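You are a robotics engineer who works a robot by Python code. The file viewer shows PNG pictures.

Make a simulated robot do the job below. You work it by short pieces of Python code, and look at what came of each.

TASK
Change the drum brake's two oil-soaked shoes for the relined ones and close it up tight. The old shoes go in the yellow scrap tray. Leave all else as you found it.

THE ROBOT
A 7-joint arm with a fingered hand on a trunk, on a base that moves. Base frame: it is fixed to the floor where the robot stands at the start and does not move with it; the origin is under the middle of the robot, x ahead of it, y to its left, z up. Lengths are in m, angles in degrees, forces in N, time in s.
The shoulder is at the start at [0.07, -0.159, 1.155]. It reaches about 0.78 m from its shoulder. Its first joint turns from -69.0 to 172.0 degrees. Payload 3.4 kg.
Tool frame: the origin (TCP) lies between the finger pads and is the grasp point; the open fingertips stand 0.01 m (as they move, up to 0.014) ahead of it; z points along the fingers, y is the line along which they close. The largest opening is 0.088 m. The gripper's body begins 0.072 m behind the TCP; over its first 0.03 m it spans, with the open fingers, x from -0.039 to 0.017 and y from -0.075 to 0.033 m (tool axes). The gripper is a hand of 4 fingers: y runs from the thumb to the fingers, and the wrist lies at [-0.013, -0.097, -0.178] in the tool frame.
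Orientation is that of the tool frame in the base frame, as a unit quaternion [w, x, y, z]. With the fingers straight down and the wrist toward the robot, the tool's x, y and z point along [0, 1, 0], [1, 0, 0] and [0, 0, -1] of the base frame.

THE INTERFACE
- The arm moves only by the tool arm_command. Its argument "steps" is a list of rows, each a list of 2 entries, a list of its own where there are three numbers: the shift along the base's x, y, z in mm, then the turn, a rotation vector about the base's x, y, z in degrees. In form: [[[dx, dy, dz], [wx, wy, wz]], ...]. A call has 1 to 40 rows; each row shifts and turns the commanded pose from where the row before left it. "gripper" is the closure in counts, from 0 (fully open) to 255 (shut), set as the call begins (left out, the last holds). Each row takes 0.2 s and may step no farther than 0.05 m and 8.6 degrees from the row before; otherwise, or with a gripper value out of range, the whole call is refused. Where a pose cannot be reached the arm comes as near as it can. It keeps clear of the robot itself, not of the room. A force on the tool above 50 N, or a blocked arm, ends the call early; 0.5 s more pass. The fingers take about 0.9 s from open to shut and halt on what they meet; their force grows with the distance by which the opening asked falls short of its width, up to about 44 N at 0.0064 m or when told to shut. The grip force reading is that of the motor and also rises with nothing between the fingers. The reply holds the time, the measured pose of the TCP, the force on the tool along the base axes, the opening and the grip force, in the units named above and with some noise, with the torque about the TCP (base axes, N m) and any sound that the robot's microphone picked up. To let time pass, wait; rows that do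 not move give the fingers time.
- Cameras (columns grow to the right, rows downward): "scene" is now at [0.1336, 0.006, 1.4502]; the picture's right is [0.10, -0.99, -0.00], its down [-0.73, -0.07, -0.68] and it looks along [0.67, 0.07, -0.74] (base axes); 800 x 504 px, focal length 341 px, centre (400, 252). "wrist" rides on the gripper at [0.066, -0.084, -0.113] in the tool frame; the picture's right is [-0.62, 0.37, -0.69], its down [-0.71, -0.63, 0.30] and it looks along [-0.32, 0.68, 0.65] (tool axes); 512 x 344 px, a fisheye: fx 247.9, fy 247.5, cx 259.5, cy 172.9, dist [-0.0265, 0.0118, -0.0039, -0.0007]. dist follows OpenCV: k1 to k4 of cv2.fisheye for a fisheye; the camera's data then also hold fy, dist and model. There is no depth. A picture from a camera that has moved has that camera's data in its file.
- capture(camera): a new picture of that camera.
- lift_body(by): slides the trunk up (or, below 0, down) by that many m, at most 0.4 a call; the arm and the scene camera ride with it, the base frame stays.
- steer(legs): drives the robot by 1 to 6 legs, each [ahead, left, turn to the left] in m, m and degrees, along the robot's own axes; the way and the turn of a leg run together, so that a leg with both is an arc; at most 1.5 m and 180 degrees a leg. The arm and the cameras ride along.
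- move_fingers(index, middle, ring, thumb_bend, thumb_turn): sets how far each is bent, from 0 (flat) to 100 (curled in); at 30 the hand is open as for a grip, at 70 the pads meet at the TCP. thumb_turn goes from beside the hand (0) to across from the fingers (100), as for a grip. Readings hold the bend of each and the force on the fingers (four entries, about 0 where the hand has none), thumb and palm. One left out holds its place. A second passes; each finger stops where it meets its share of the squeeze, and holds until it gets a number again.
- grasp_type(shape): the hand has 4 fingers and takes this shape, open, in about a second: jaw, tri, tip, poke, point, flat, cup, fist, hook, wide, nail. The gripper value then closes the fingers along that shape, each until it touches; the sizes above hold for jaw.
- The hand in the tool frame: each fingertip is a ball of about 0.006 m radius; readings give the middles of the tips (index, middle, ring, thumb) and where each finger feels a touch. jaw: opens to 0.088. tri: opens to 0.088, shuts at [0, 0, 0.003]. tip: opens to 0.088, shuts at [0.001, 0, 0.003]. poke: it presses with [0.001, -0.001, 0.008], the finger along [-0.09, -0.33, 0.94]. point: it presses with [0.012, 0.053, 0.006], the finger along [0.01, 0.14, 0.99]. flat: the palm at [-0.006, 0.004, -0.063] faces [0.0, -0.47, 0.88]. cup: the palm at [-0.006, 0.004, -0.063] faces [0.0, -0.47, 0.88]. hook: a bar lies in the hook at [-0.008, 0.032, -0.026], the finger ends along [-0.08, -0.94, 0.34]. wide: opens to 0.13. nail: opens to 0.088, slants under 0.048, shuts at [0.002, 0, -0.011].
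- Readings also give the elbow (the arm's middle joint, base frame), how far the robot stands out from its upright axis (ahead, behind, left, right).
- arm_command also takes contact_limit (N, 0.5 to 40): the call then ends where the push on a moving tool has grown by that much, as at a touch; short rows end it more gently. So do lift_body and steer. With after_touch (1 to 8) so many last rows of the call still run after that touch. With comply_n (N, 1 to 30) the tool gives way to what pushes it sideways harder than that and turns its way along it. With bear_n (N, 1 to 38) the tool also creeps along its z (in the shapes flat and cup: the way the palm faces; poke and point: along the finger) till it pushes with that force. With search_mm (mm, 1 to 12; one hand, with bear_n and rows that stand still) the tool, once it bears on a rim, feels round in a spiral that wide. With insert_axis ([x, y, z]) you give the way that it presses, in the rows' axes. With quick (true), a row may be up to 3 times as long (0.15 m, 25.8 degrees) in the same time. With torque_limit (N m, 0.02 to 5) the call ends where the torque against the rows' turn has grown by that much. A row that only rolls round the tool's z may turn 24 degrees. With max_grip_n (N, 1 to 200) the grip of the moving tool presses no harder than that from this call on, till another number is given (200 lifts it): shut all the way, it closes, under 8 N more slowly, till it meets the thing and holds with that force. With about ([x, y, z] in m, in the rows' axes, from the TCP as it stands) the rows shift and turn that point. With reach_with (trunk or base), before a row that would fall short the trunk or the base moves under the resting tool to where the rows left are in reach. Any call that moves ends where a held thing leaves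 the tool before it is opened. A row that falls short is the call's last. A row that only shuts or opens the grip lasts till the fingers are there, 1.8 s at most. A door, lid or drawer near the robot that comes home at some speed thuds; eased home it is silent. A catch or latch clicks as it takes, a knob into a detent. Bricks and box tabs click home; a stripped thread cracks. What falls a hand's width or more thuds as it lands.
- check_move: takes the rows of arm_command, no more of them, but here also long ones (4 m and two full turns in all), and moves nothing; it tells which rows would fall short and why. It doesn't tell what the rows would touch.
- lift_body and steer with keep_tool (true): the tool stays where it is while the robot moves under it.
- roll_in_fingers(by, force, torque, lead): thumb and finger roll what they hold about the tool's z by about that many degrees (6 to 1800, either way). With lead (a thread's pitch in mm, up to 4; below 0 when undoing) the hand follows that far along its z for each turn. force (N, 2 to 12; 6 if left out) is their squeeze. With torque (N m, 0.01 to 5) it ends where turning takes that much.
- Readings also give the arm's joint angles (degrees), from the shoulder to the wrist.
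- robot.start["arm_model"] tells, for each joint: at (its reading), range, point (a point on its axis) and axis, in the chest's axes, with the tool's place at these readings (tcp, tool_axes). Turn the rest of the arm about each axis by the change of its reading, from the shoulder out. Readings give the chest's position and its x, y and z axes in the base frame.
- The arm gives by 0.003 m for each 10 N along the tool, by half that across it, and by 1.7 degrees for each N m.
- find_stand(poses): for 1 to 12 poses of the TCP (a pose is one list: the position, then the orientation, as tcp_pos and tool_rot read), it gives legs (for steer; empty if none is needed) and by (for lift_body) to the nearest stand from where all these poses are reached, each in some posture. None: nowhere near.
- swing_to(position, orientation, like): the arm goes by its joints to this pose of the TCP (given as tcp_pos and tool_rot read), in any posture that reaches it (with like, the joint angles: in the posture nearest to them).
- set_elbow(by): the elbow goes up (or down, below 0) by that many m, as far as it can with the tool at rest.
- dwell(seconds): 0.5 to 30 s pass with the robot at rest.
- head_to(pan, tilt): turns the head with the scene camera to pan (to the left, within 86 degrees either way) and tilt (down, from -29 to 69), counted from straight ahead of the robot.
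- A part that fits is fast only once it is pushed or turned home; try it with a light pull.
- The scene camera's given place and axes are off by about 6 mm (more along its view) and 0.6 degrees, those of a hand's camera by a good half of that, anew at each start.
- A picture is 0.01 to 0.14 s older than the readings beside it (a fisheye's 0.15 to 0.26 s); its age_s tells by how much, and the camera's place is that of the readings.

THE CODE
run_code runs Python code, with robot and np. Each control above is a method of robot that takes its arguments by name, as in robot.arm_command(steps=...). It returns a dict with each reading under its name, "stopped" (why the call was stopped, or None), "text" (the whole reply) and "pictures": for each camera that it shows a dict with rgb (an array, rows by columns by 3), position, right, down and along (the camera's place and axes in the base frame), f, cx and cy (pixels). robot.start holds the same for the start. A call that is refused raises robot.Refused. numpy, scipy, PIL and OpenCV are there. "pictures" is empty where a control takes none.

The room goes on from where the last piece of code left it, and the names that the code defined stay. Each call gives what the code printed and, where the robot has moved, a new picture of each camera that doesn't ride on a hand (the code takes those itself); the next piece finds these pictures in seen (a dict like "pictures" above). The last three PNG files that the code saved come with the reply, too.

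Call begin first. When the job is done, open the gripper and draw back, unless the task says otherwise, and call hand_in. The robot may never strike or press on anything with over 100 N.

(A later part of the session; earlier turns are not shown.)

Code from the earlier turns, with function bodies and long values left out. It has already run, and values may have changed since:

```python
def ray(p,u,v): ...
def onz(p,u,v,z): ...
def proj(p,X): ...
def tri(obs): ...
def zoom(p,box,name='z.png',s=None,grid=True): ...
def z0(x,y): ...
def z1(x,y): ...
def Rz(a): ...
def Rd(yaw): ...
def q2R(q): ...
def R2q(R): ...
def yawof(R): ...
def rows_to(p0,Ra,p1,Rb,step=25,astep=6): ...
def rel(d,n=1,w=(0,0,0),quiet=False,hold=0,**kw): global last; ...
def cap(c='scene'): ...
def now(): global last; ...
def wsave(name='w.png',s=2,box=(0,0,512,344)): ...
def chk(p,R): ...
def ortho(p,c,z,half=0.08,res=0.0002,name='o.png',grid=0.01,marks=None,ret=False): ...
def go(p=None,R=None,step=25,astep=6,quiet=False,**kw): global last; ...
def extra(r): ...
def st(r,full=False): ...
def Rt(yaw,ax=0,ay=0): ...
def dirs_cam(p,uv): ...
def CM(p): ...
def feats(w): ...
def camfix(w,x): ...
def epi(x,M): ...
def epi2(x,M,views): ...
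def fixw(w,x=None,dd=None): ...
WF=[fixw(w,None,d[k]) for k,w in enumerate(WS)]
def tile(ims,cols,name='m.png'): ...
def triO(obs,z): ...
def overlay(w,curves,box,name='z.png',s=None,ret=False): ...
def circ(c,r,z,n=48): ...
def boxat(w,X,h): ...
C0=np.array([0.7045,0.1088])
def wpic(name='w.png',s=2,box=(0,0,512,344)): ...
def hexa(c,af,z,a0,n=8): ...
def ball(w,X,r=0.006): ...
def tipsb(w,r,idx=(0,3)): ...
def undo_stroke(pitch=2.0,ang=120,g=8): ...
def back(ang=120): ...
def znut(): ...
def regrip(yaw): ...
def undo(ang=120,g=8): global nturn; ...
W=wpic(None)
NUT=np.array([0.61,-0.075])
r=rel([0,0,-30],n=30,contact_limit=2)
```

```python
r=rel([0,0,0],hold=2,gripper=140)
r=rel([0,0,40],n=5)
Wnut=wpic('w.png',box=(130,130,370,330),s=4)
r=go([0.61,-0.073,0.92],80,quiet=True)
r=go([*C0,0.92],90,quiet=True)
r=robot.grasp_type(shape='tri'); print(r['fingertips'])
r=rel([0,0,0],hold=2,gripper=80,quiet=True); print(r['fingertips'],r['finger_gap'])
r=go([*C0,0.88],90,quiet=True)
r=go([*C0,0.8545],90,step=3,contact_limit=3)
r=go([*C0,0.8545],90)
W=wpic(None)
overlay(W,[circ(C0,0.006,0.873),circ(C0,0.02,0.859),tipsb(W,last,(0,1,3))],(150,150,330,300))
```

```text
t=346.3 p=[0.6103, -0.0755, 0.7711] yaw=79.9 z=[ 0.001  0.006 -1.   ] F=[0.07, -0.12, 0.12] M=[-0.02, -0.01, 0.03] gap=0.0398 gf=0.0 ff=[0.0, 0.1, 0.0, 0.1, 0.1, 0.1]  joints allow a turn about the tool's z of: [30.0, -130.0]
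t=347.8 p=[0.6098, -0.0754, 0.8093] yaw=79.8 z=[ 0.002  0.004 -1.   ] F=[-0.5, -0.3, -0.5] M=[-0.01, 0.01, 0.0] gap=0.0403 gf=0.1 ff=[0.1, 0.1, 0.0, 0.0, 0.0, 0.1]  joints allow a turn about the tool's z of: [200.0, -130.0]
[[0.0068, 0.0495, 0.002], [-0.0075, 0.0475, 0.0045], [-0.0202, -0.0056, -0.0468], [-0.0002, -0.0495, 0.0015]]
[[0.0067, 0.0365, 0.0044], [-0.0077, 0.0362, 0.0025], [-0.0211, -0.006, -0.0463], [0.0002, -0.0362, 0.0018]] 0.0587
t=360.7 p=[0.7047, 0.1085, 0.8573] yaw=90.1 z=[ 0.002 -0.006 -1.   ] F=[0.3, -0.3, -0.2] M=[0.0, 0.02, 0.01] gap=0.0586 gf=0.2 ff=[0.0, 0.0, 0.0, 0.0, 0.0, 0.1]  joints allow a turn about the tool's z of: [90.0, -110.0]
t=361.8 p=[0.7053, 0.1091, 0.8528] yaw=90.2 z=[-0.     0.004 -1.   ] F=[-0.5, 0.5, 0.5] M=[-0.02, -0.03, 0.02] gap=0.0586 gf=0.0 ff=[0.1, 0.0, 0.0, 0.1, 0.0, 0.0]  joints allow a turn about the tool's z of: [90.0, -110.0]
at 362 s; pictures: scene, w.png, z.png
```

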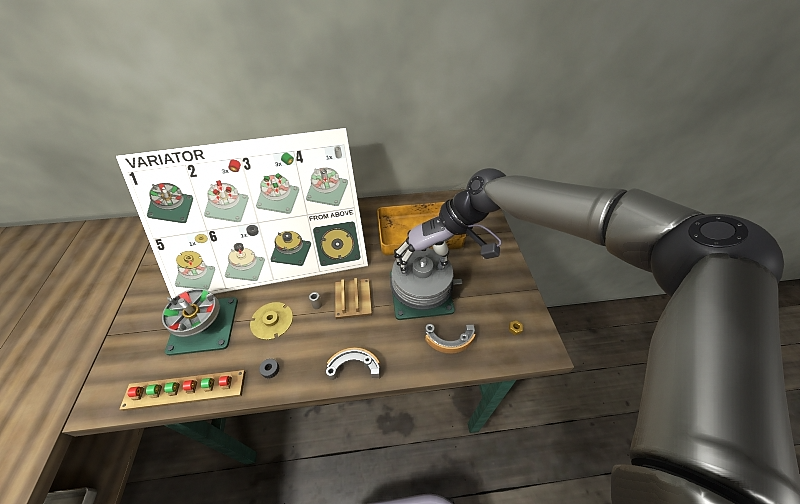

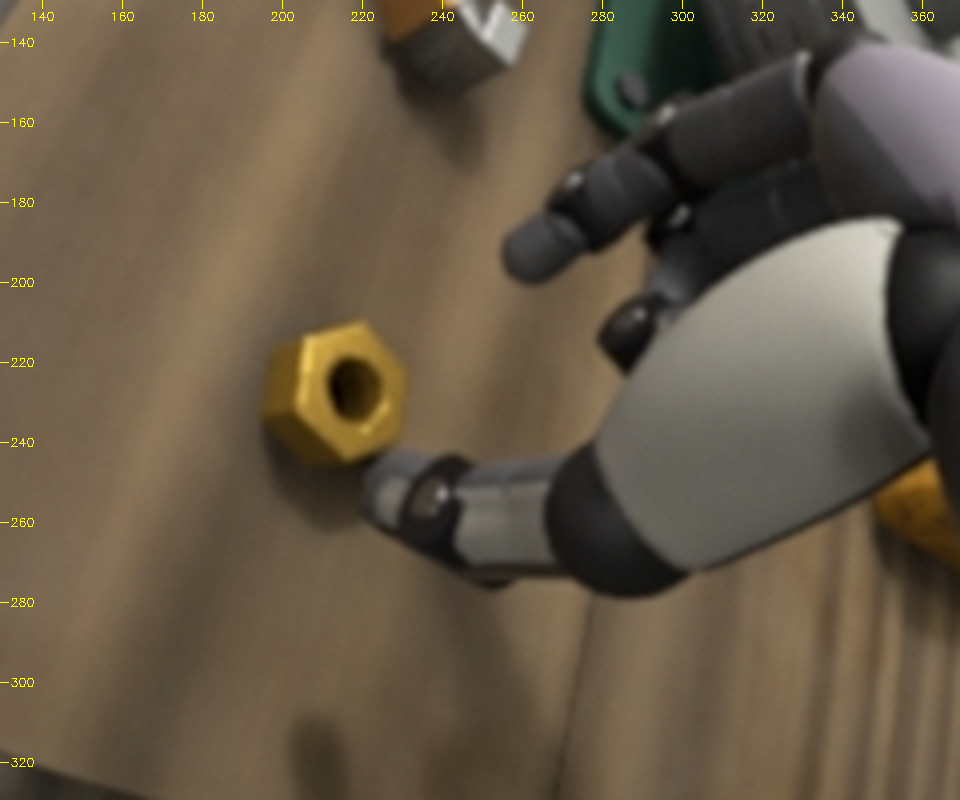

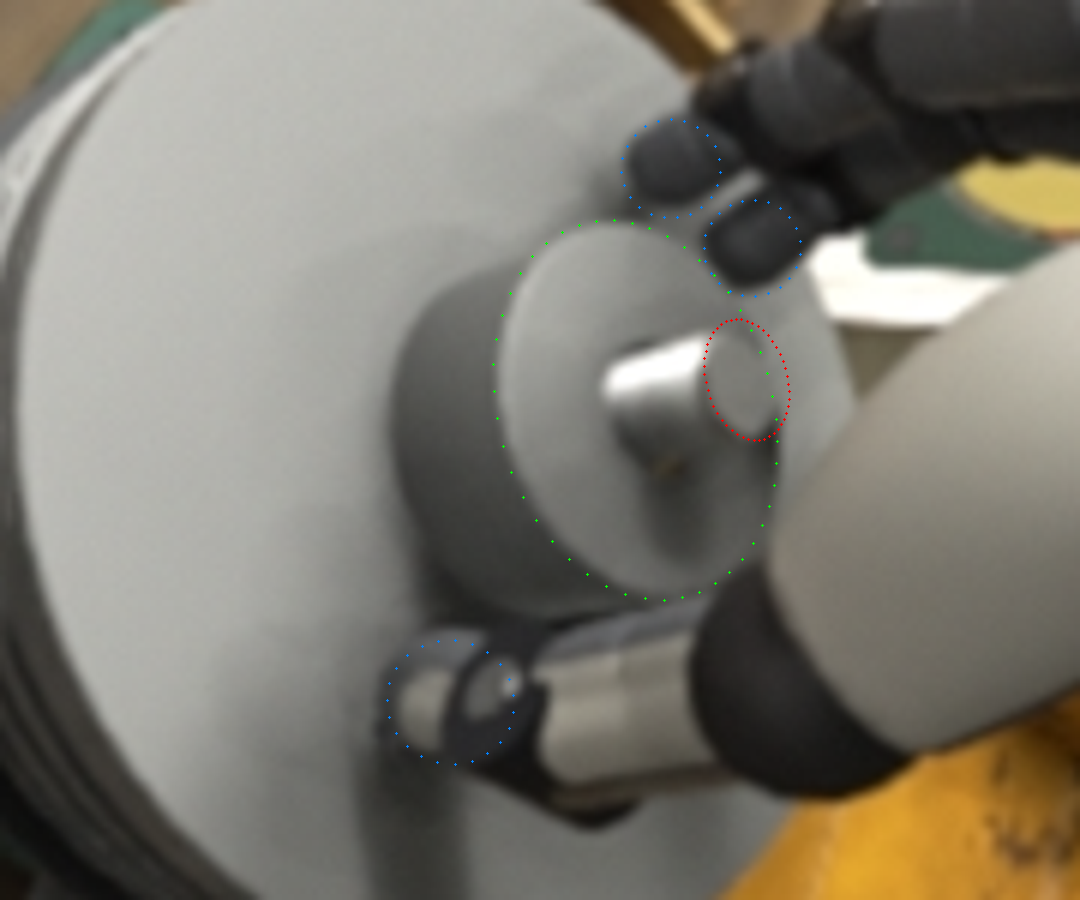

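```python
r=rel([0,0,0],hold=4,gripper=255,max_grip_n=25); print(r['fingertips'])
for k in range(8):
    r=rel([0,0,2.5],n=2,hold=2,quiet=True); print(r['tcp_pos'],r['mean force'],r['moment'],r['finger_gap'],r['finger forces'],r['stopped'])
    if r['mean force'][2]<-12 or r['stopped']: break
W=wpic('w.png')
```

```text
t=364.6 p=[0.7054, 0.1089, 0.8527] yaw=90.2 z=[ 0.002  0.004 -1.   ] F=[-0.08, -0.12, 0.04] M=[-0.02, -0.02, -0.01] gap=0.0312 gf=17.9 ff=[8.2, 8.9, 0.0, 0.1, 16.9, 0.0]  touch: [[0.0049, 0.0189, 0.003], [-0.0068, 0.0177, 0.003], -, [0.0001, -0.0198, 0.0018]] / joints allow a turn about the tool's z of: [90.0, -110.0]
[[0.007, 0.0218, 0.0031], [-0.0074, 0.0206, 0.0036], [-0.0206, -0.0052, -0.0536], [0.0003, -0.0239, 0.0022]]
[0.7056, 0.1073, 0.8538] [-0.09, 0.01, -3.04] [-0.03, 0.03, -0.01] 0.0295 [10.8, 11.5, 0.0, 0.0, 21.6, 0.1] None
[0.7055, 0.1079, 0.8563] [-0.1, -0.67, -3.81] [-0.01, -0.03, 0.0] 0.0285 [11.3, 11.1, 0.0, 0.0, 23.3, 0.1] None
[0.704, 0.1086, 0.8585] [-0.49, -0.75, -3.8] [0.0, -0.01, 0.01] 0.0285 [11.2, 11.1, 0.1, 0.0, 23.4, 0.0] None
[0.7048, 0.1077, 0.8602] [-0.9, -0.65, -4.25] [0.0, 0.02, -0.03] 0.027 [11.5, 13.4, 0.0, 0.0, 23.8, 0.0] None
[0.7046, 0.1086, 0.8628] [-0.57, -1.14, -4.12] [0.0, 0.0, 0.01] 0.027 [11.8, 13.1, 0.0, 0.0, 23.9, 0.0] None
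[0.7052, 0.1075, 0.8659] [-0.11, -0.51, -3.9] [-0.02, 0.03, 0.0] 0.0277 [12.3, 12.5, 0.1, 0.0, 23.4, 0.0] None
[0.7037, 0.1086, 0.868] [0.16, -0.33, -3.82] [0.01, 0.0, -0.01] 0.0277 [12.3, 12.5, 0.0, 0.0, 23.3, 0.0] None
[0.7047, 0.1093, 0.8709] [-0.58, -0.47, -4.17] [-0.01, -0.01, -0.01] 0.0277 [12.3, 12.4, 0.0, 0.0, 23.5, 0.1] None
at 373 s; pictures: scene, w.png
```

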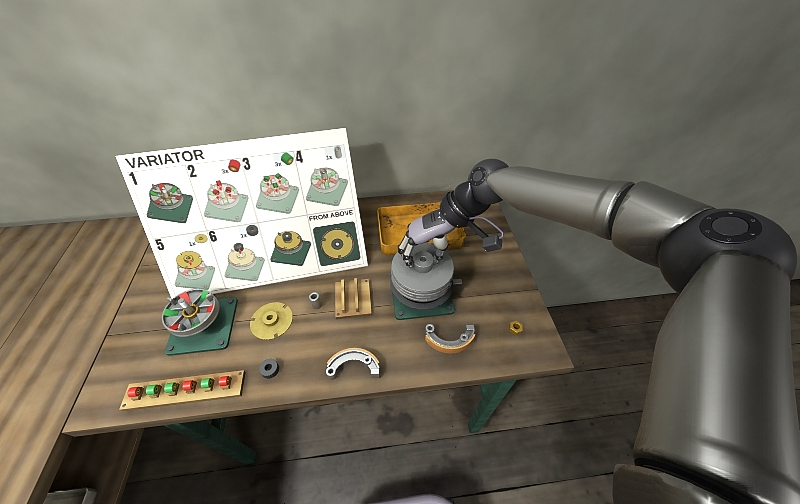

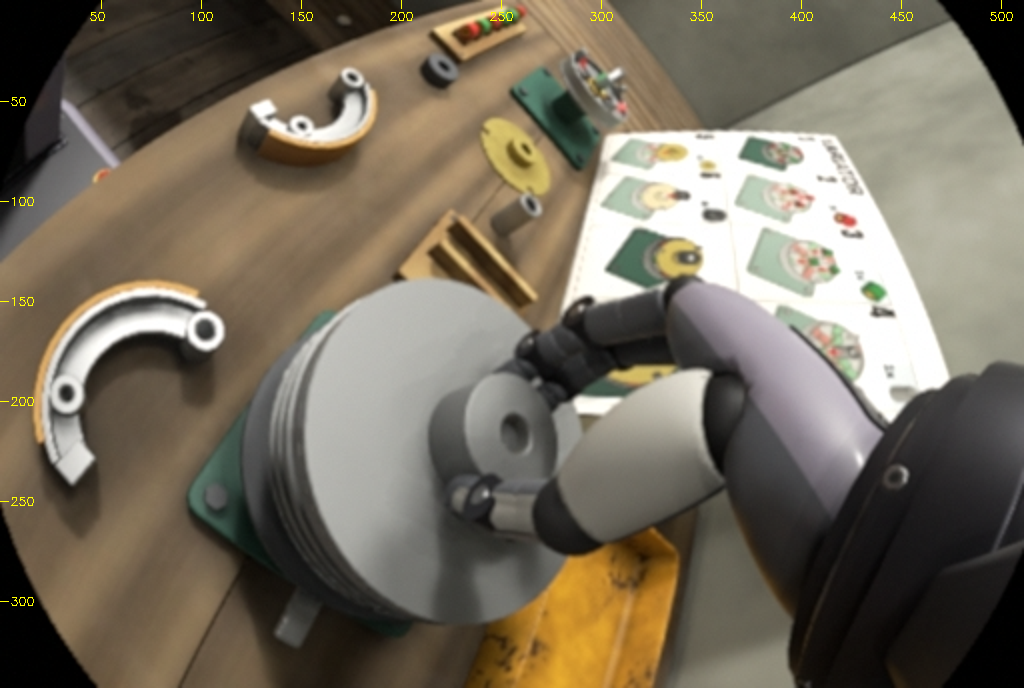

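```python
for k in range(4):
    r=rel([0,0,18],n=6,hold=2,quiet=True,contact_limit=5); print(r['tcp_pos'],r['mean force'],r['moment'],r['finger_gap'],r['finger forces'],r['stopped'],extra(r)[:100])
    if r['stopped']: break
Wd=wpic('w.png')
S=cap(); zoom(S,(360,190,500,330),'s.png')
```

```text
[0.7052, 0.1085, 0.8903] [-0.02, -0.05, -3.56] [0.01, 0.02, 0.01] 0.0277 [11.6, 12.4, 0.0, 0.0, 22.9, 0.0] None touch: [[0.0065, 0.0189, 0.0038], [-0.0074, 0.0182, 0.0037], -, [0.0005, -0.0197, 0.0018]] / joints 
[0.7042, 0.1079, 0.9076] [-0.35, 0.1, -3.53] [0.03, 0.01, -0.01] 0.0273 [11.2, 13.4, 0.0, 0.0, 23.3, 0.1] None touch: [[0.0056, 0.0189, 0.0028], [-0.0068, 0.0176, 0.0032], -, [-0.0002, -0.0196, 0.0022]] / joints
[0.7038, 0.1076, 0.9267] [-0.36, -0.13, -3.59] [-0.02, -0.01, 0.03] 0.0267 [11.3, 13.4, 0.1, 0.0, 23.3, 0.1] None touch: [[0.0063, 0.0184, 0.0034], [-0.0068, 0.0172, 0.0029], -, [0.0001, -0.0196, 0.0006]] / joints 
[0.7048, 0.1088, 0.9438] [-0.23, -0.55, -3.74] [0.03, -0.01, 0.02] 0.0267 [11.2, 13.4, 0.0, 0.0, 23.3, 0.0] None touch: [[0.0063, 0.0191, 0.003], [-0.0068, 0.0173, 0.0026], -, [0.0006, -0.0196, 0.0017]] / joints a
at 381 s; pictures: scene, w.png, s.png
```

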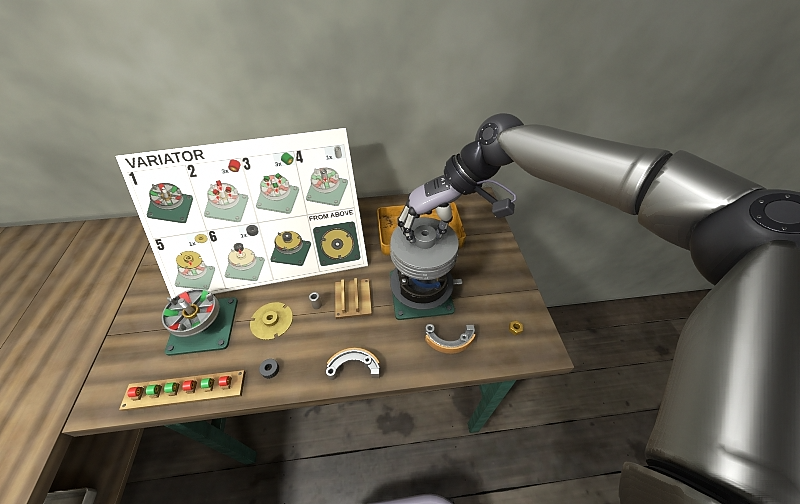

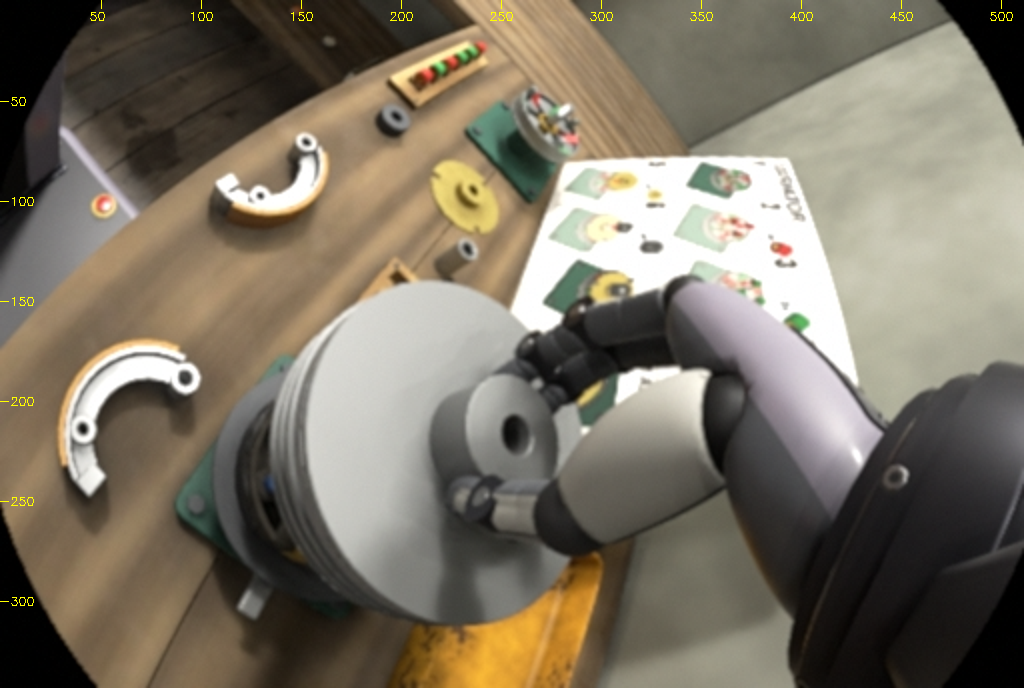

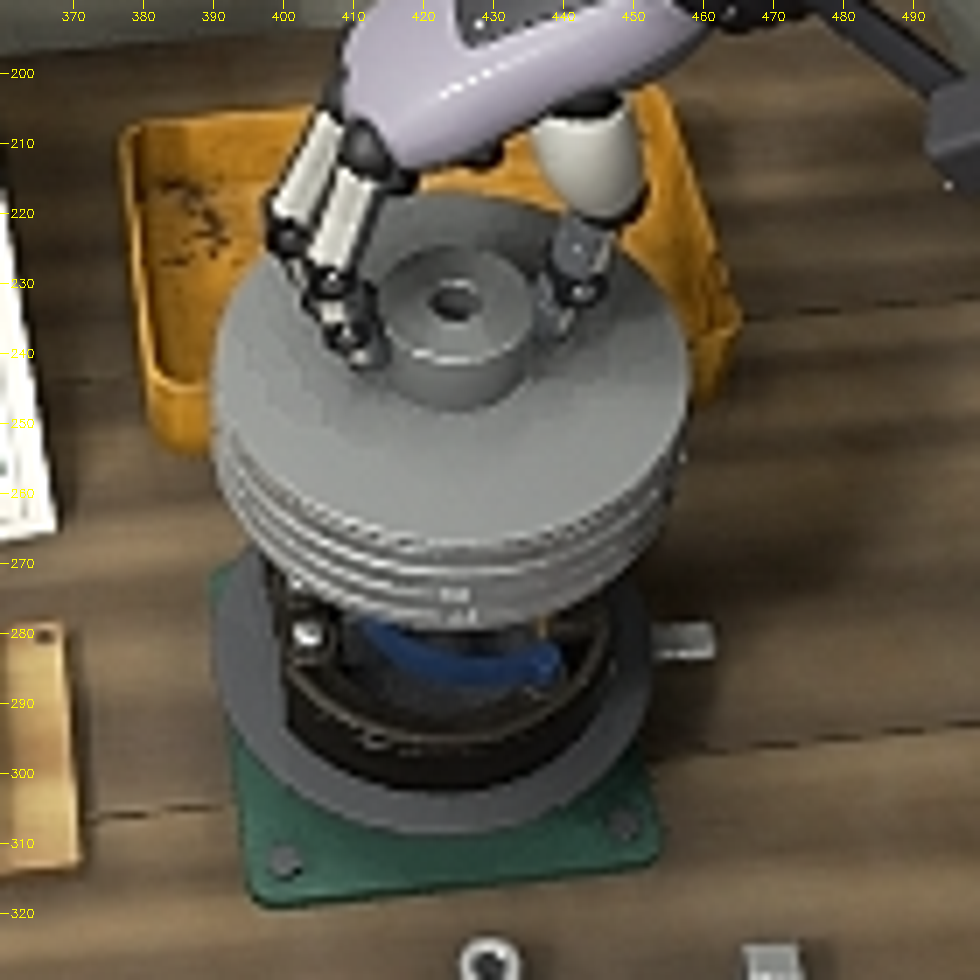

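```python
DR=np.array([0.735,-0.066])
r=go([*DR,0.945],90,step=12)
r=go([*DR,0.825],90,step=10)
r=rel([0,0,-30],n=30,contact_limit=3)
r=robot.dwell(seconds=0.5); st(r)
```

```text
t=385.1 p=[0.7345, -0.0671, 0.9454] yaw=89.7 z=[-0.002 -0.002 -1.   ] F=[-0.5, -0.4, -4.3] M=[-0.01, -0.02, 0.04] gap=0.026 gf=25.1 ff=[13.6, 15.2, 0.1, 0.0, 24.9, 0.0]  touch: [[0.0058, 0.0189, 0.0043], [-0.0051, 0.0176, 0.0033], -, [0.001, -0.0201, 0.0018]] / joints allow a turn about the tool's z of: [240.0, -30.0]
t=388.8 p=[0.734, -0.0654, 0.8251] yaw=90.1 z=[ 0.002  0.    -1.   ] F=[-1.2, 0.4, -3.1] M=[0.01, 0.01, 0.0] gap=0.0265 gf=25.4 ff=[11.9, 12.2, 0.1, 0.1, 22.9, 0.0]  touch: [[0.0063, 0.0192, 0.0039], [-0.0062, 0.0174, 0.0042], -, [0.0009, -0.02, 0.0026]] / joints allow a turn about the tool's z of: [60.0, -20.0]
t=392.8 p=[0.735, -0.0662, 0.8101] yaw=90.3 z=[ 0.006  0.002 -1.   ] F=[-0.4, 0.1, -1.2] M=[0.07, 0.0, 0.03] gap=0.0262 gf=25.0 ff=[12.5, 13.6, 0.0, 0.0, 23.9, 0.0] STOP stopped in row 17: the force on the tool changed by as much as was asked; the commanded pose now lies on the row's line, as far along as the tool got touch: [[0.0063, 0.0188, 0.0039], [-0.0052, 0.0176, 0.0023], -, [0.0008, -0.02, 0.0026]] / joints allow a turn about the tool's z of: [160.0, -20.0] / stopped in row 17: the force on the tool changed by as much as was asked; the commanded pose now lies on the row's line, as far along as the tool got
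t=393.3 p=[0.735, -0.0661, 0.8101] yaw=90.3 z=[ 0.006  0.002 -1.   ] F=[-0.59, -0.23, -1.79] M=[0.05, -0.02, 0.0] gap=0.0262 gf=25.5 ff=[12.4, 13.7, 0.0, 0.0, 24.1, 0.1]  touch: [[0.0061, 0.0184, 0.0041], [-0.0055, 0.0182, 0.0029], -, [0.0005, -0.0197, 0.0017]]
at 393 s; pictures: scene
```

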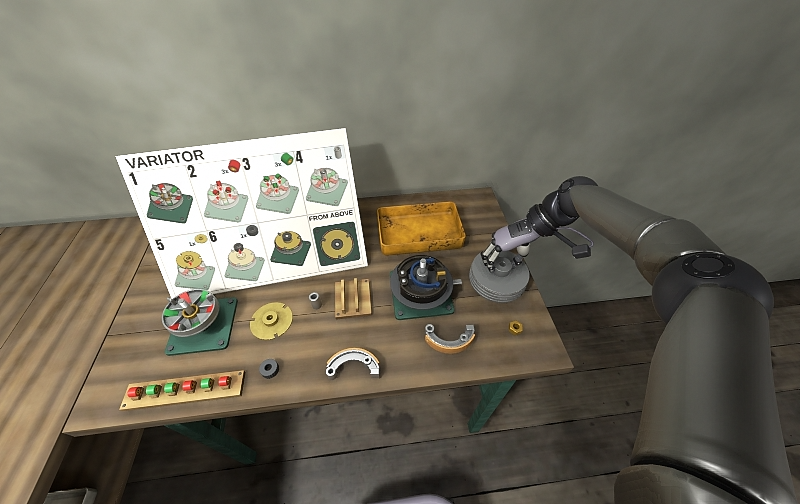

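```python
r=rel([0,0,-1.5],hold=3)
r=rel([0,0,0],hold=2,gripper=80)
r=rel([0,0,50],n=5)
Wdr=wpic(None)
r=go([0.735,-0.066,0.92],80,quiet=True)
r=robot.grasp_type(shape='tip')
V=[]
for pos,yaw in [([0.72,0.07,0.90],70),([0.75,0.09,0.90],50),([0.74,0.12,0.90],90),([0.72,0.14,0.90],130),([0.71,0.08,0.90],30)]:
    r=go(pos,yaw,quiet=True); V.append(wpic(None))
tile([overlay(w,[],boxat(w,[*C0,0.82],85),None,s=3,ret=True) for w in V],3)
ortho(V[1],C0,0.83,half=0.07,res=0.00014)
```

```text
t=394.1 p=[0.735, -0.0659, 0.81] yaw=90.3 z=[ 0.006  0.002 -1.   ] F=[0.06, -0.55, -0.66] M=[0.02, -0.01, 0.03] gap=0.0262 gf=24.9 ff=[12.7, 12.9, 0.1, 0.0, 23.7, 0.1]  touch: [[0.0057, 0.0191, 0.0036], [-0.0053, 0.0183, 0.0024], -, [0.0007, -0.0198, 0.002]] / joints allow a turn about the tool's z of: [160.0, -20.0]
t=395.7 p=[0.7328, -0.0647, 0.8084] yaw=90.3 z=[ 0.006  0.    -1.   ] F=[-0.07, -0.23, 0.4] M=[0.03, 0.0, 0.03] gap=0.0622 gf=0.0 ff=[0.1, 0.1, 0.0, 0.0, 0.0, 0.0]  joints allow a turn about the tool's z of: [160.0, -20.0]
t=397.2 p=[0.7336, -0.0651, 0.8597] yaw=90.3 z=[ 0.006  0.    -1.   ] F=[0.3, -0.4, -0.1] M=[0.02, 0.01, 0.01] gap=0.0622 gf=0.0 ff=[0.0, 0.1, 0.1, 0.0, 0.0, 0.0]  joints allow a turn about the tool's z of: [60.0, -30.0]
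at 418 s; pictures: scene, m.png, o.png
```

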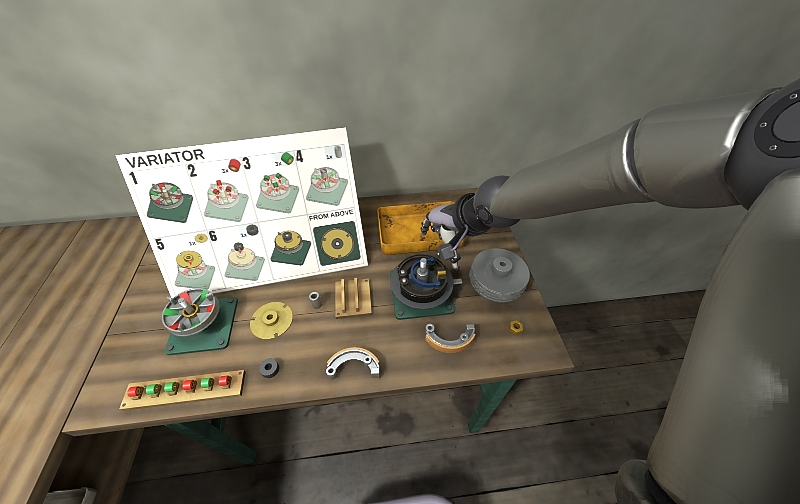

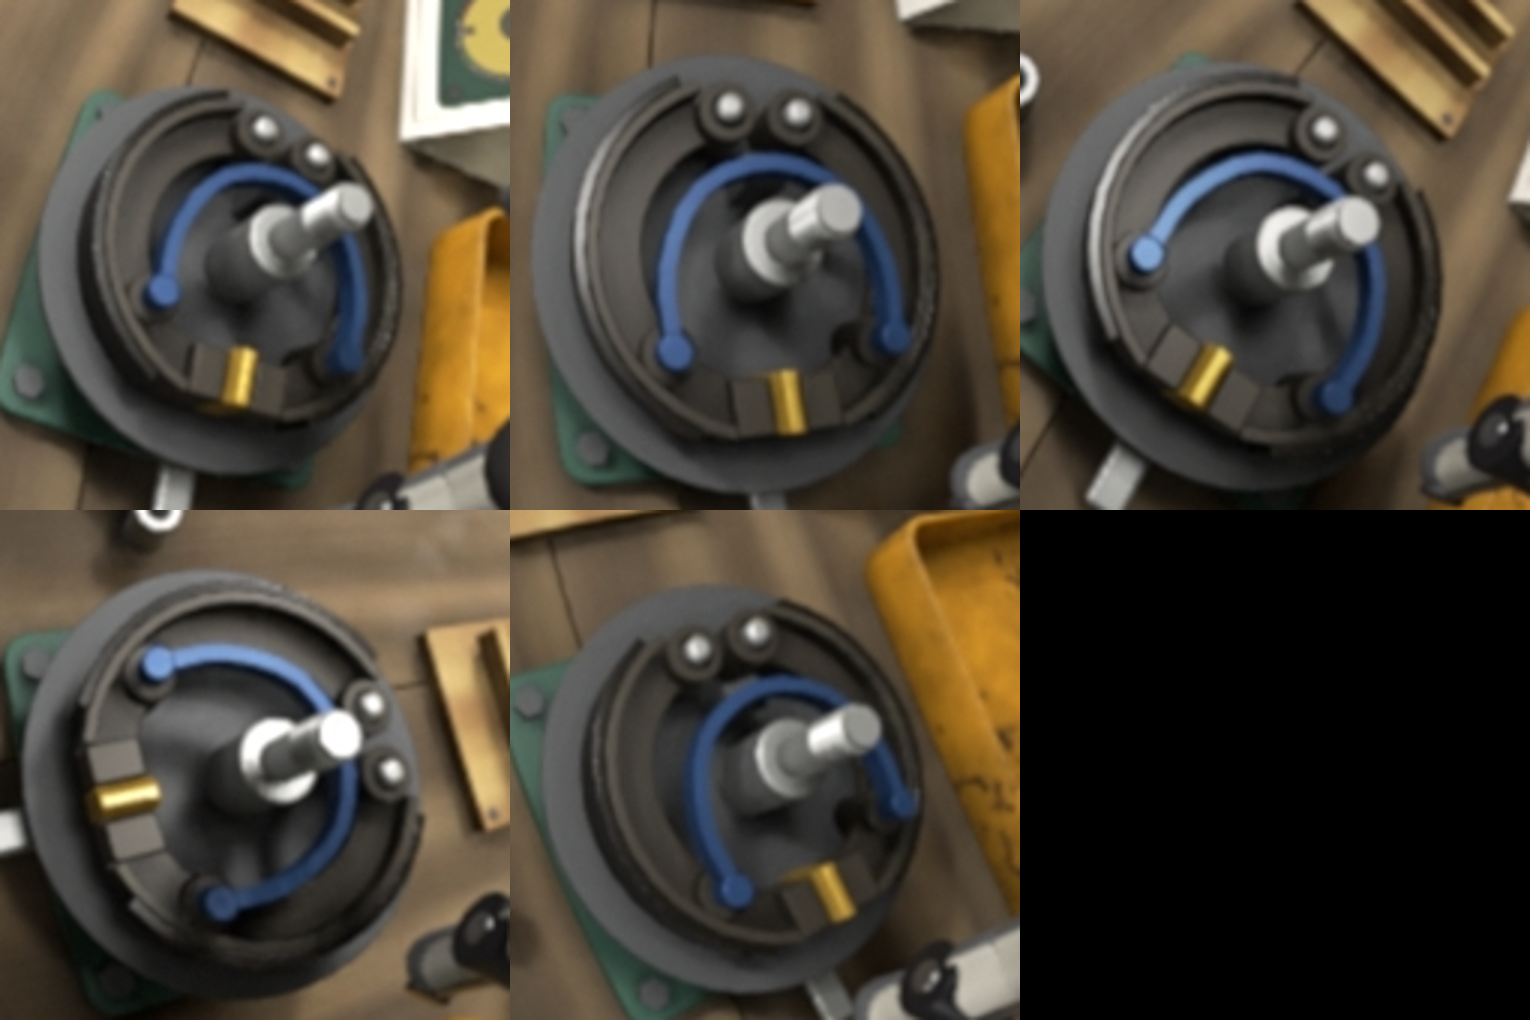

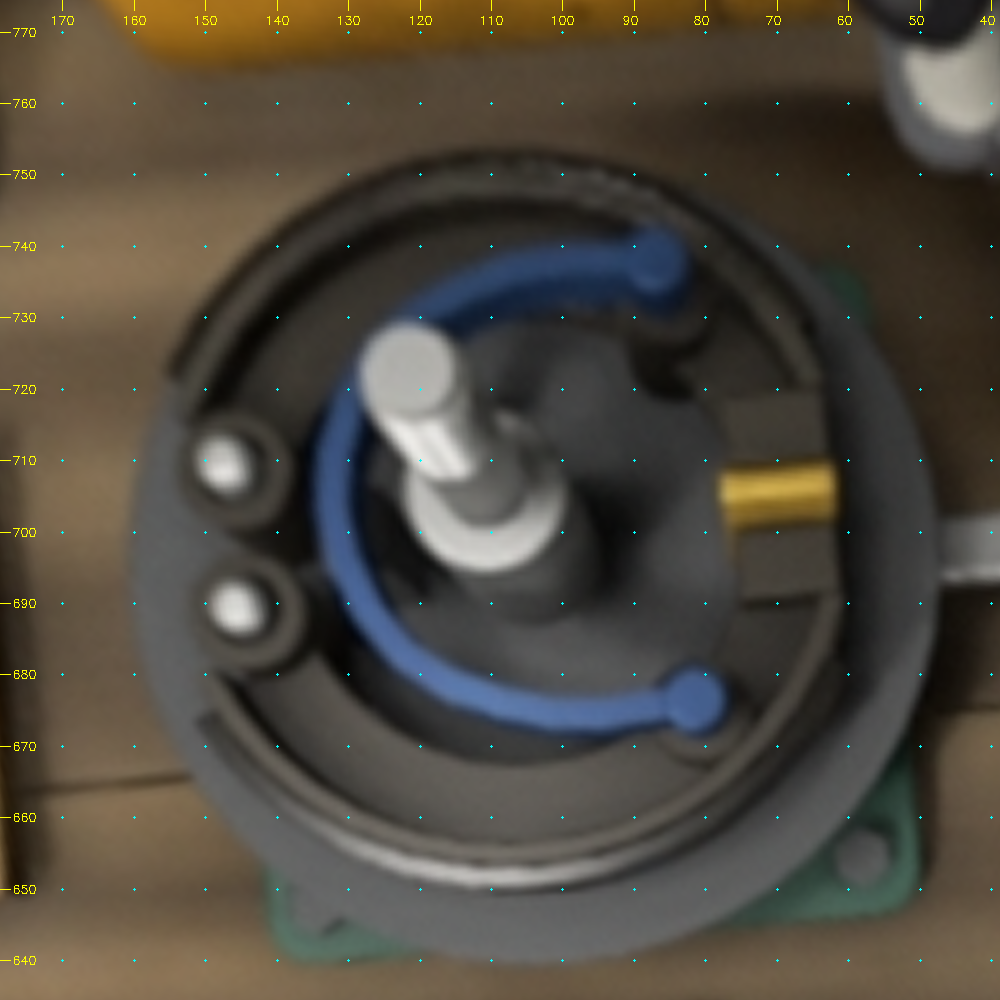

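```python
for k,n in ((0,'a.png'),(2,'b.png'),(3,'c.png')):
    ortho(V[k],C0,0.83,half=0.07,res=0.00014,name=n)
print([ (w['position']*1000).round(0) for w in V])
```

```text
[array([ 626.,   13., 1014.]), array([ 643.,   68., 1011.]), array([ 672.,   33., 1013.]), array([ 724.,   31., 1014.]), array([ 602.,   96., 1014.])]
at 418 s; pictures: a.png, b.png, c.png
```

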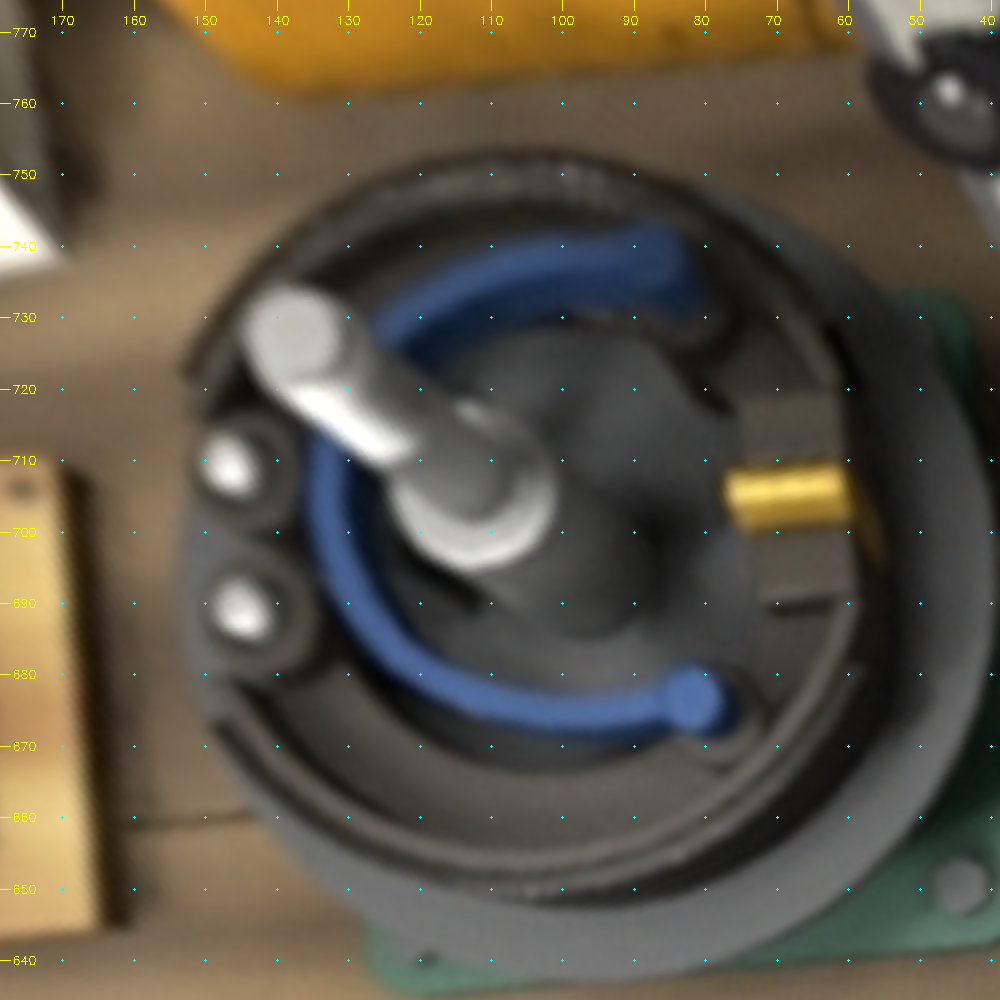

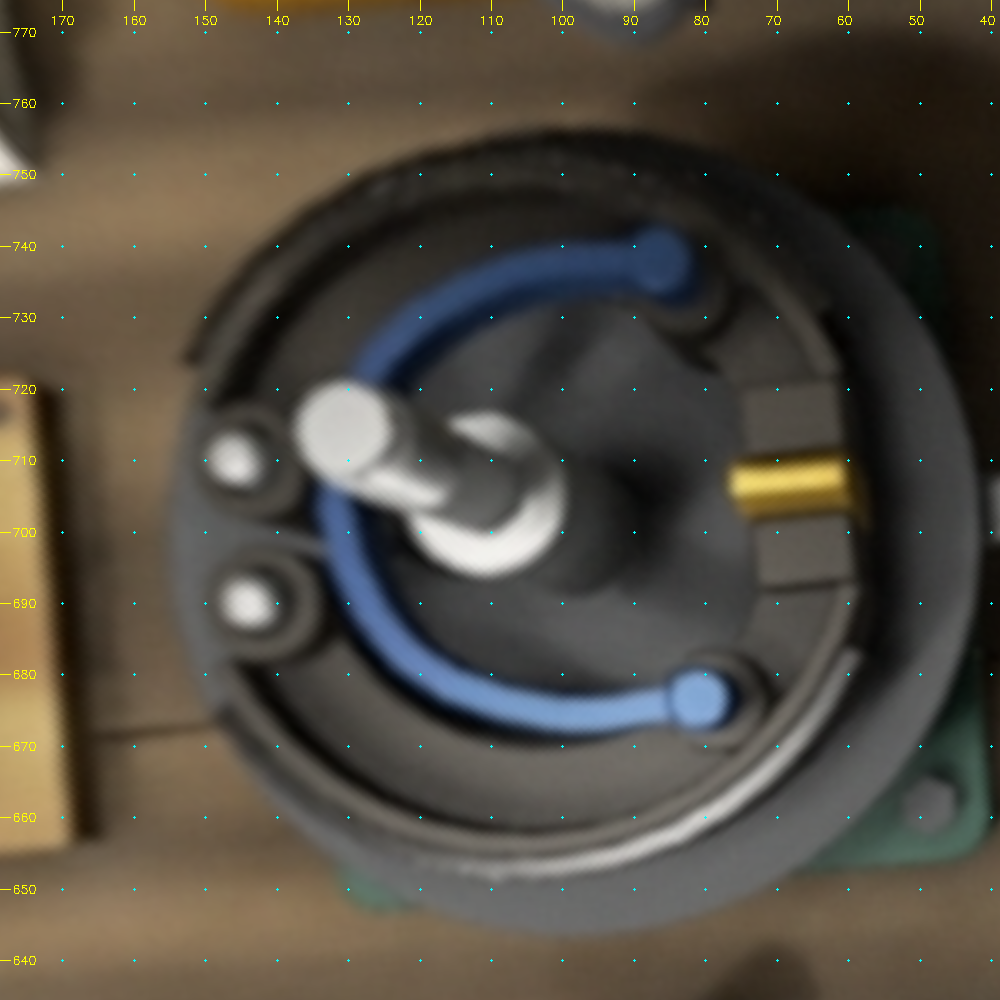

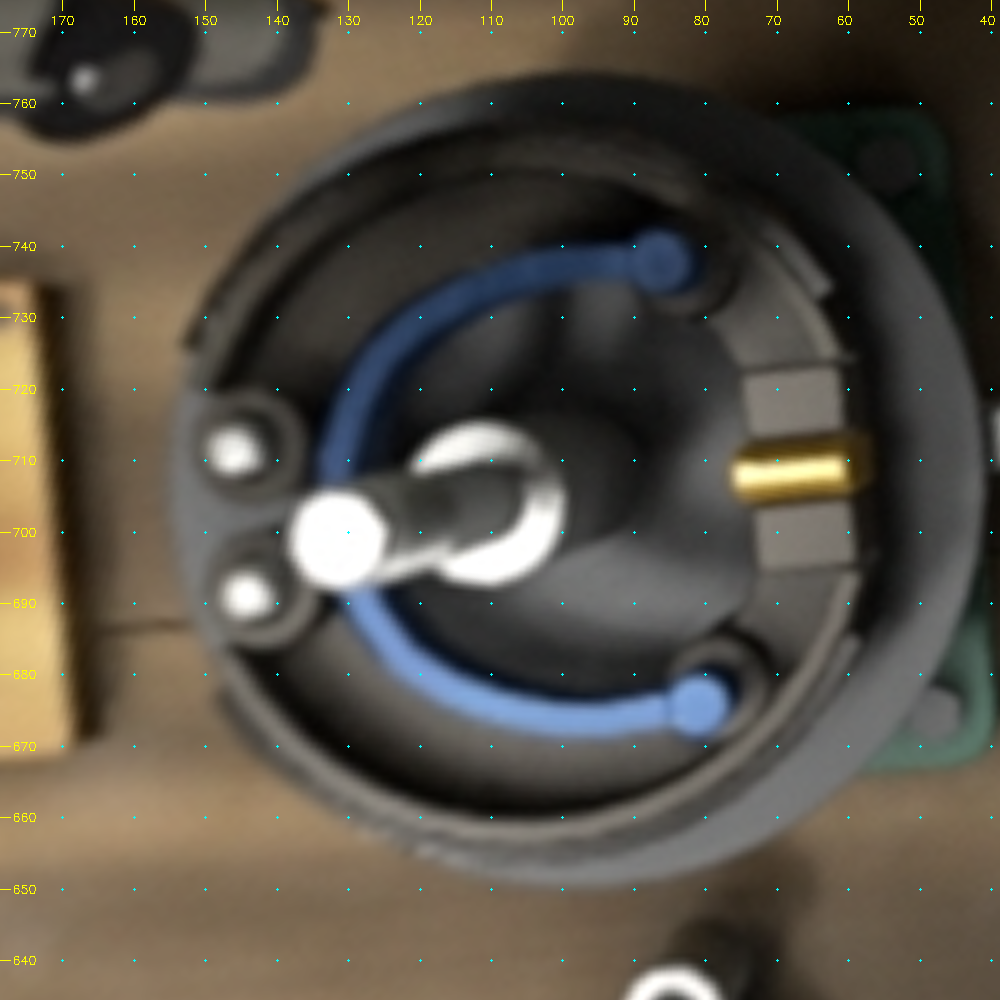

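```python
def o2b(px,py,c=C0,half=0.07,res=0.00014): return (c[0]+half-(py+.5)*res)*1000,(c[1]+half-(px+.5)*res)*1000
F={'capN':[(692,700),(694,699),(698,699),(698,706)],'capF':[(651,256),(656,260),(659,260),(661,261)],
'pinN':[(241,610),(237,608),(248,603),(245,594)],'pinF':[(230,468),(222,464),(234,462),(233,452)],
'stud':[(291,332),(408,368),(344,428),(338,540)],'shoulder':[(474,486),(485,488),(485,493),(484,502)],
'padN':[(762,603),(741,601),(761,587),(760,570)],'padF':[(836,397),(822,392),(836,382),(836,366)],'cam':[(786,491),(778,490),(788,481),(790,472)]}
G={}
for k,v in F.items():
    G[k],e=triO([(V[i],*o2b(*v[i])) for i in range(4)],0.83); print(k,G[k]*1000,e)
print(np.linalg.norm(G['capN']-G['capF']),np.degrees(np.arctan2(*(G['capF']-G['capN'])[1::-1])),np.degrees(np.arctan2(*(G['pinF']-G['pinN'])[1::-1])))
# rack
tile([ortho(WF[k],(0.69,0.255),0.78,half=0.06,res=0.0002,name=None,ret=True) for k in (1,2,4,8,13,14)],3)
```

```text
capN [676.2175  81.0242 831.3603] [0.3, 0.4, 0.5, 0.5]
capF [737.7865  86.5449 830.8223] [0.7, 0.3, 0.3, 0.6]
pinN [690.4338 147.2353 825.7509] [0.6, 0.1, 0.5, 0.2]
pinF [710.8351 149.1827 825.6269] [0.4, 0.4, 0.4, 0.3]
stud [704.6747 109.0199 871.7324] [0.6, 0.4, 0.5, 0.4]
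shoulder [704.6275 109.5896 834.054 ] [0.5, 0.3, 0.4, 0.4]
padN [693.1798  74.8564 820.0306] [0.4, 0.6, 0.6, 0.3]
padF [723.103   63.3408 821.6664] [0.5, 0.1, 0.4, 0.3]
cam [707.9023  69.6812 824.6998] [0.6, 0.3, 0.3, 0.5]
0.061818382025618644 5.123822889391126 5.452717990814902
at 418 s; pictures: m.png
```

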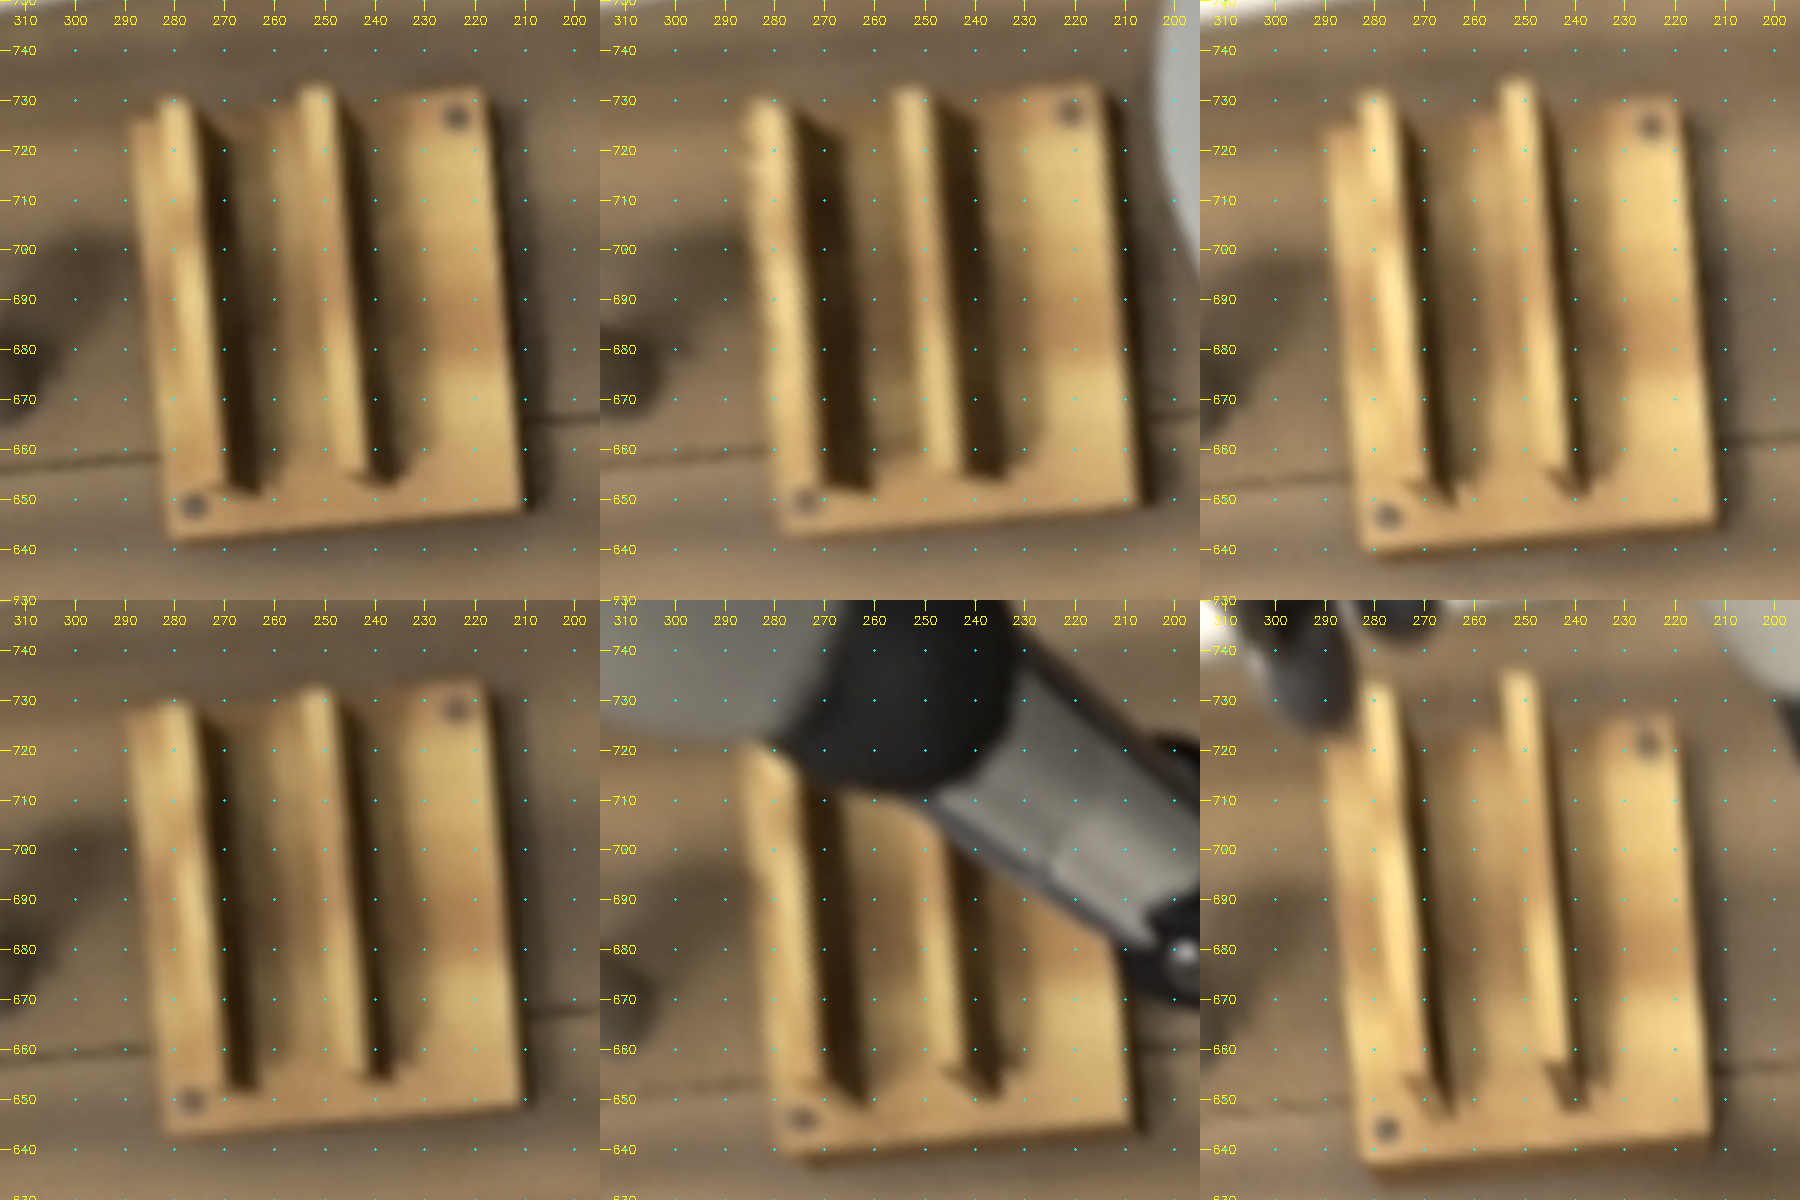

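```python
r=go([0.70,0.06,0.96],40)
r=robot.steer(legs=[[-0.02,0.17,0]],keep_tool=True); st(r); print(r['robot x, y, heading'],r['joint angles'],r['elbow'],r['chest position'])
r=robot.head_to(pan=-22,tilt=50)
for pp,y in [([0.706,0.097,0.83],5.5),([0.69,0.24,0.79],5.5),([0.88,0.10,0.81],5.5),([0.57,0.065,0.775],0),([0.575,0.25,0.775],5),([0.735,-0.066,0.81],30),([0.61,-0.075,0.77],20),([0.706,0.097,0.83],-20),([0.575,0.25,0.775],-15)]:
    print(pp,y); chk(pp,y)
```

```text
t=422.7 p=[0.7021, 0.0607, 0.9594] yaw=39.9 z=[ 0.001  0.006 -1.   ] F=[0.7, 0.2, -0.9] M=[0.0, 0.0, -0.03] gap=0.0764 gf=0.0 ff=[0.1, 0.1, 0.1, 0.0, 0.0, 0.1]  joints allow a turn about the tool's z of: [60.0, -150.0]
t=426.9 p=[0.7017, 0.061, 0.9591] yaw=40.0 z=[ 0.001  0.006 -1.   ] F=[0.1, 0.9, 1.5] M=[-0.04, 0.0, 0.02] gap=0.0764 gf=0.1 ff=[0.1, 0.0, 0.0, 0.0, 0.1, 0.1]  
[0.12, 0.3347, 5.8] [136.4, 62.2, 30.2, 81.3, -43.8, -46.0, -40.0] [0.348, -0.0422, 1.1906] [0.1212, 0.3343, 1.1044]
[0.706, 0.097, 0.83] 5.5
every row is in reach
fingertips at the last pose, as now bent (base frame): [[0.754, 0.102, 0.828], [0.703, 0.09, 0.87], [0.701, 0.076, 0.877], [0.656, 0.092, 0.829]]
[0.69, 0.24, 0.79] 5.5
every row is in reach
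fingertips at the last pose, as now bent (base frame): [[0.738, 0.245, 0.789], [0.687, 0.233, 0.831], [0.685, 0.219, 0.838], [0.64, 0.235, 0.789]]
[0.88, 0.1, 0.81] 5.5
would fall short: row 6 (row 6: the arm is stretched; short by 0.03 m and 4.0 degrees; no clear posture reaches the last pose from here; it does with the base 0.1 m ahead and 0.0 to the left; with reach_with the robot looks for a place from which the rows are in reach)
fingertips at the last pose, as now bent (base frame): [[0.928, 0.105, 0.809], [0.877, 0.093, 0.85], [0.875, 0.079, 0.858], [0.83, 0.096, 0.809]]
[0.57, 0.065, 0.775] 0
every row is in reach
fingertips at the last pose, as now bent (base frame): [[0.618, 0.065, 0.773], [0.566, 0.058, 0.815], [0.563, 0.044, 0.822], [0.519, 0.065, 0.774]]
[0.575, 0.25, 0.775] 5
every row is in reach
fingertips at the last pose, as now bent (base frame): [[0.623, 0.254, 0.773], [0.572, 0.243, 0.815], [0.57, 0.229, 0.822], [0.524, 0.246, 0.774]]
[0.735, -0.066, 0.81] 30
every row is in reach
fingertips at the last pose, as now bent (base frame): [[0.777, -0.042, 0.808], [0.735, -0.074, 0.85], [0.739, -0.087, 0.857], [0.691, -0.091, 0.809]]
[0.61, -0.075, 0.77] 20
every row is in reach
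fingertips at the last pose, as now bent (base frame): [[0.656, -0.058, 0.768], [0.609, -0.083, 0.81], [0.611, -0.097, 0.817], [0.563, -0.092, 0.769]]
[0.706, 0.097, 0.83] -20
every row is in reach
fingertips at the last pose, as now bent (base frame): [[0.751, 0.081, 0.829], [0.7, 0.092, 0.87], [0.692, 0.08, 0.878], [0.658, 0.115, 0.829]]
[0.575, 0.25, 0.775] -15
every row is in reach
fingertips at the last pose, as now bent (base frame): [[0.621, 0.238, 0.773], [0.569, 0.244, 0.815], [0.563, 0.232, 0.822], [0.526, 0.263, 0.774]]
at 435 s; pictures: scene
```

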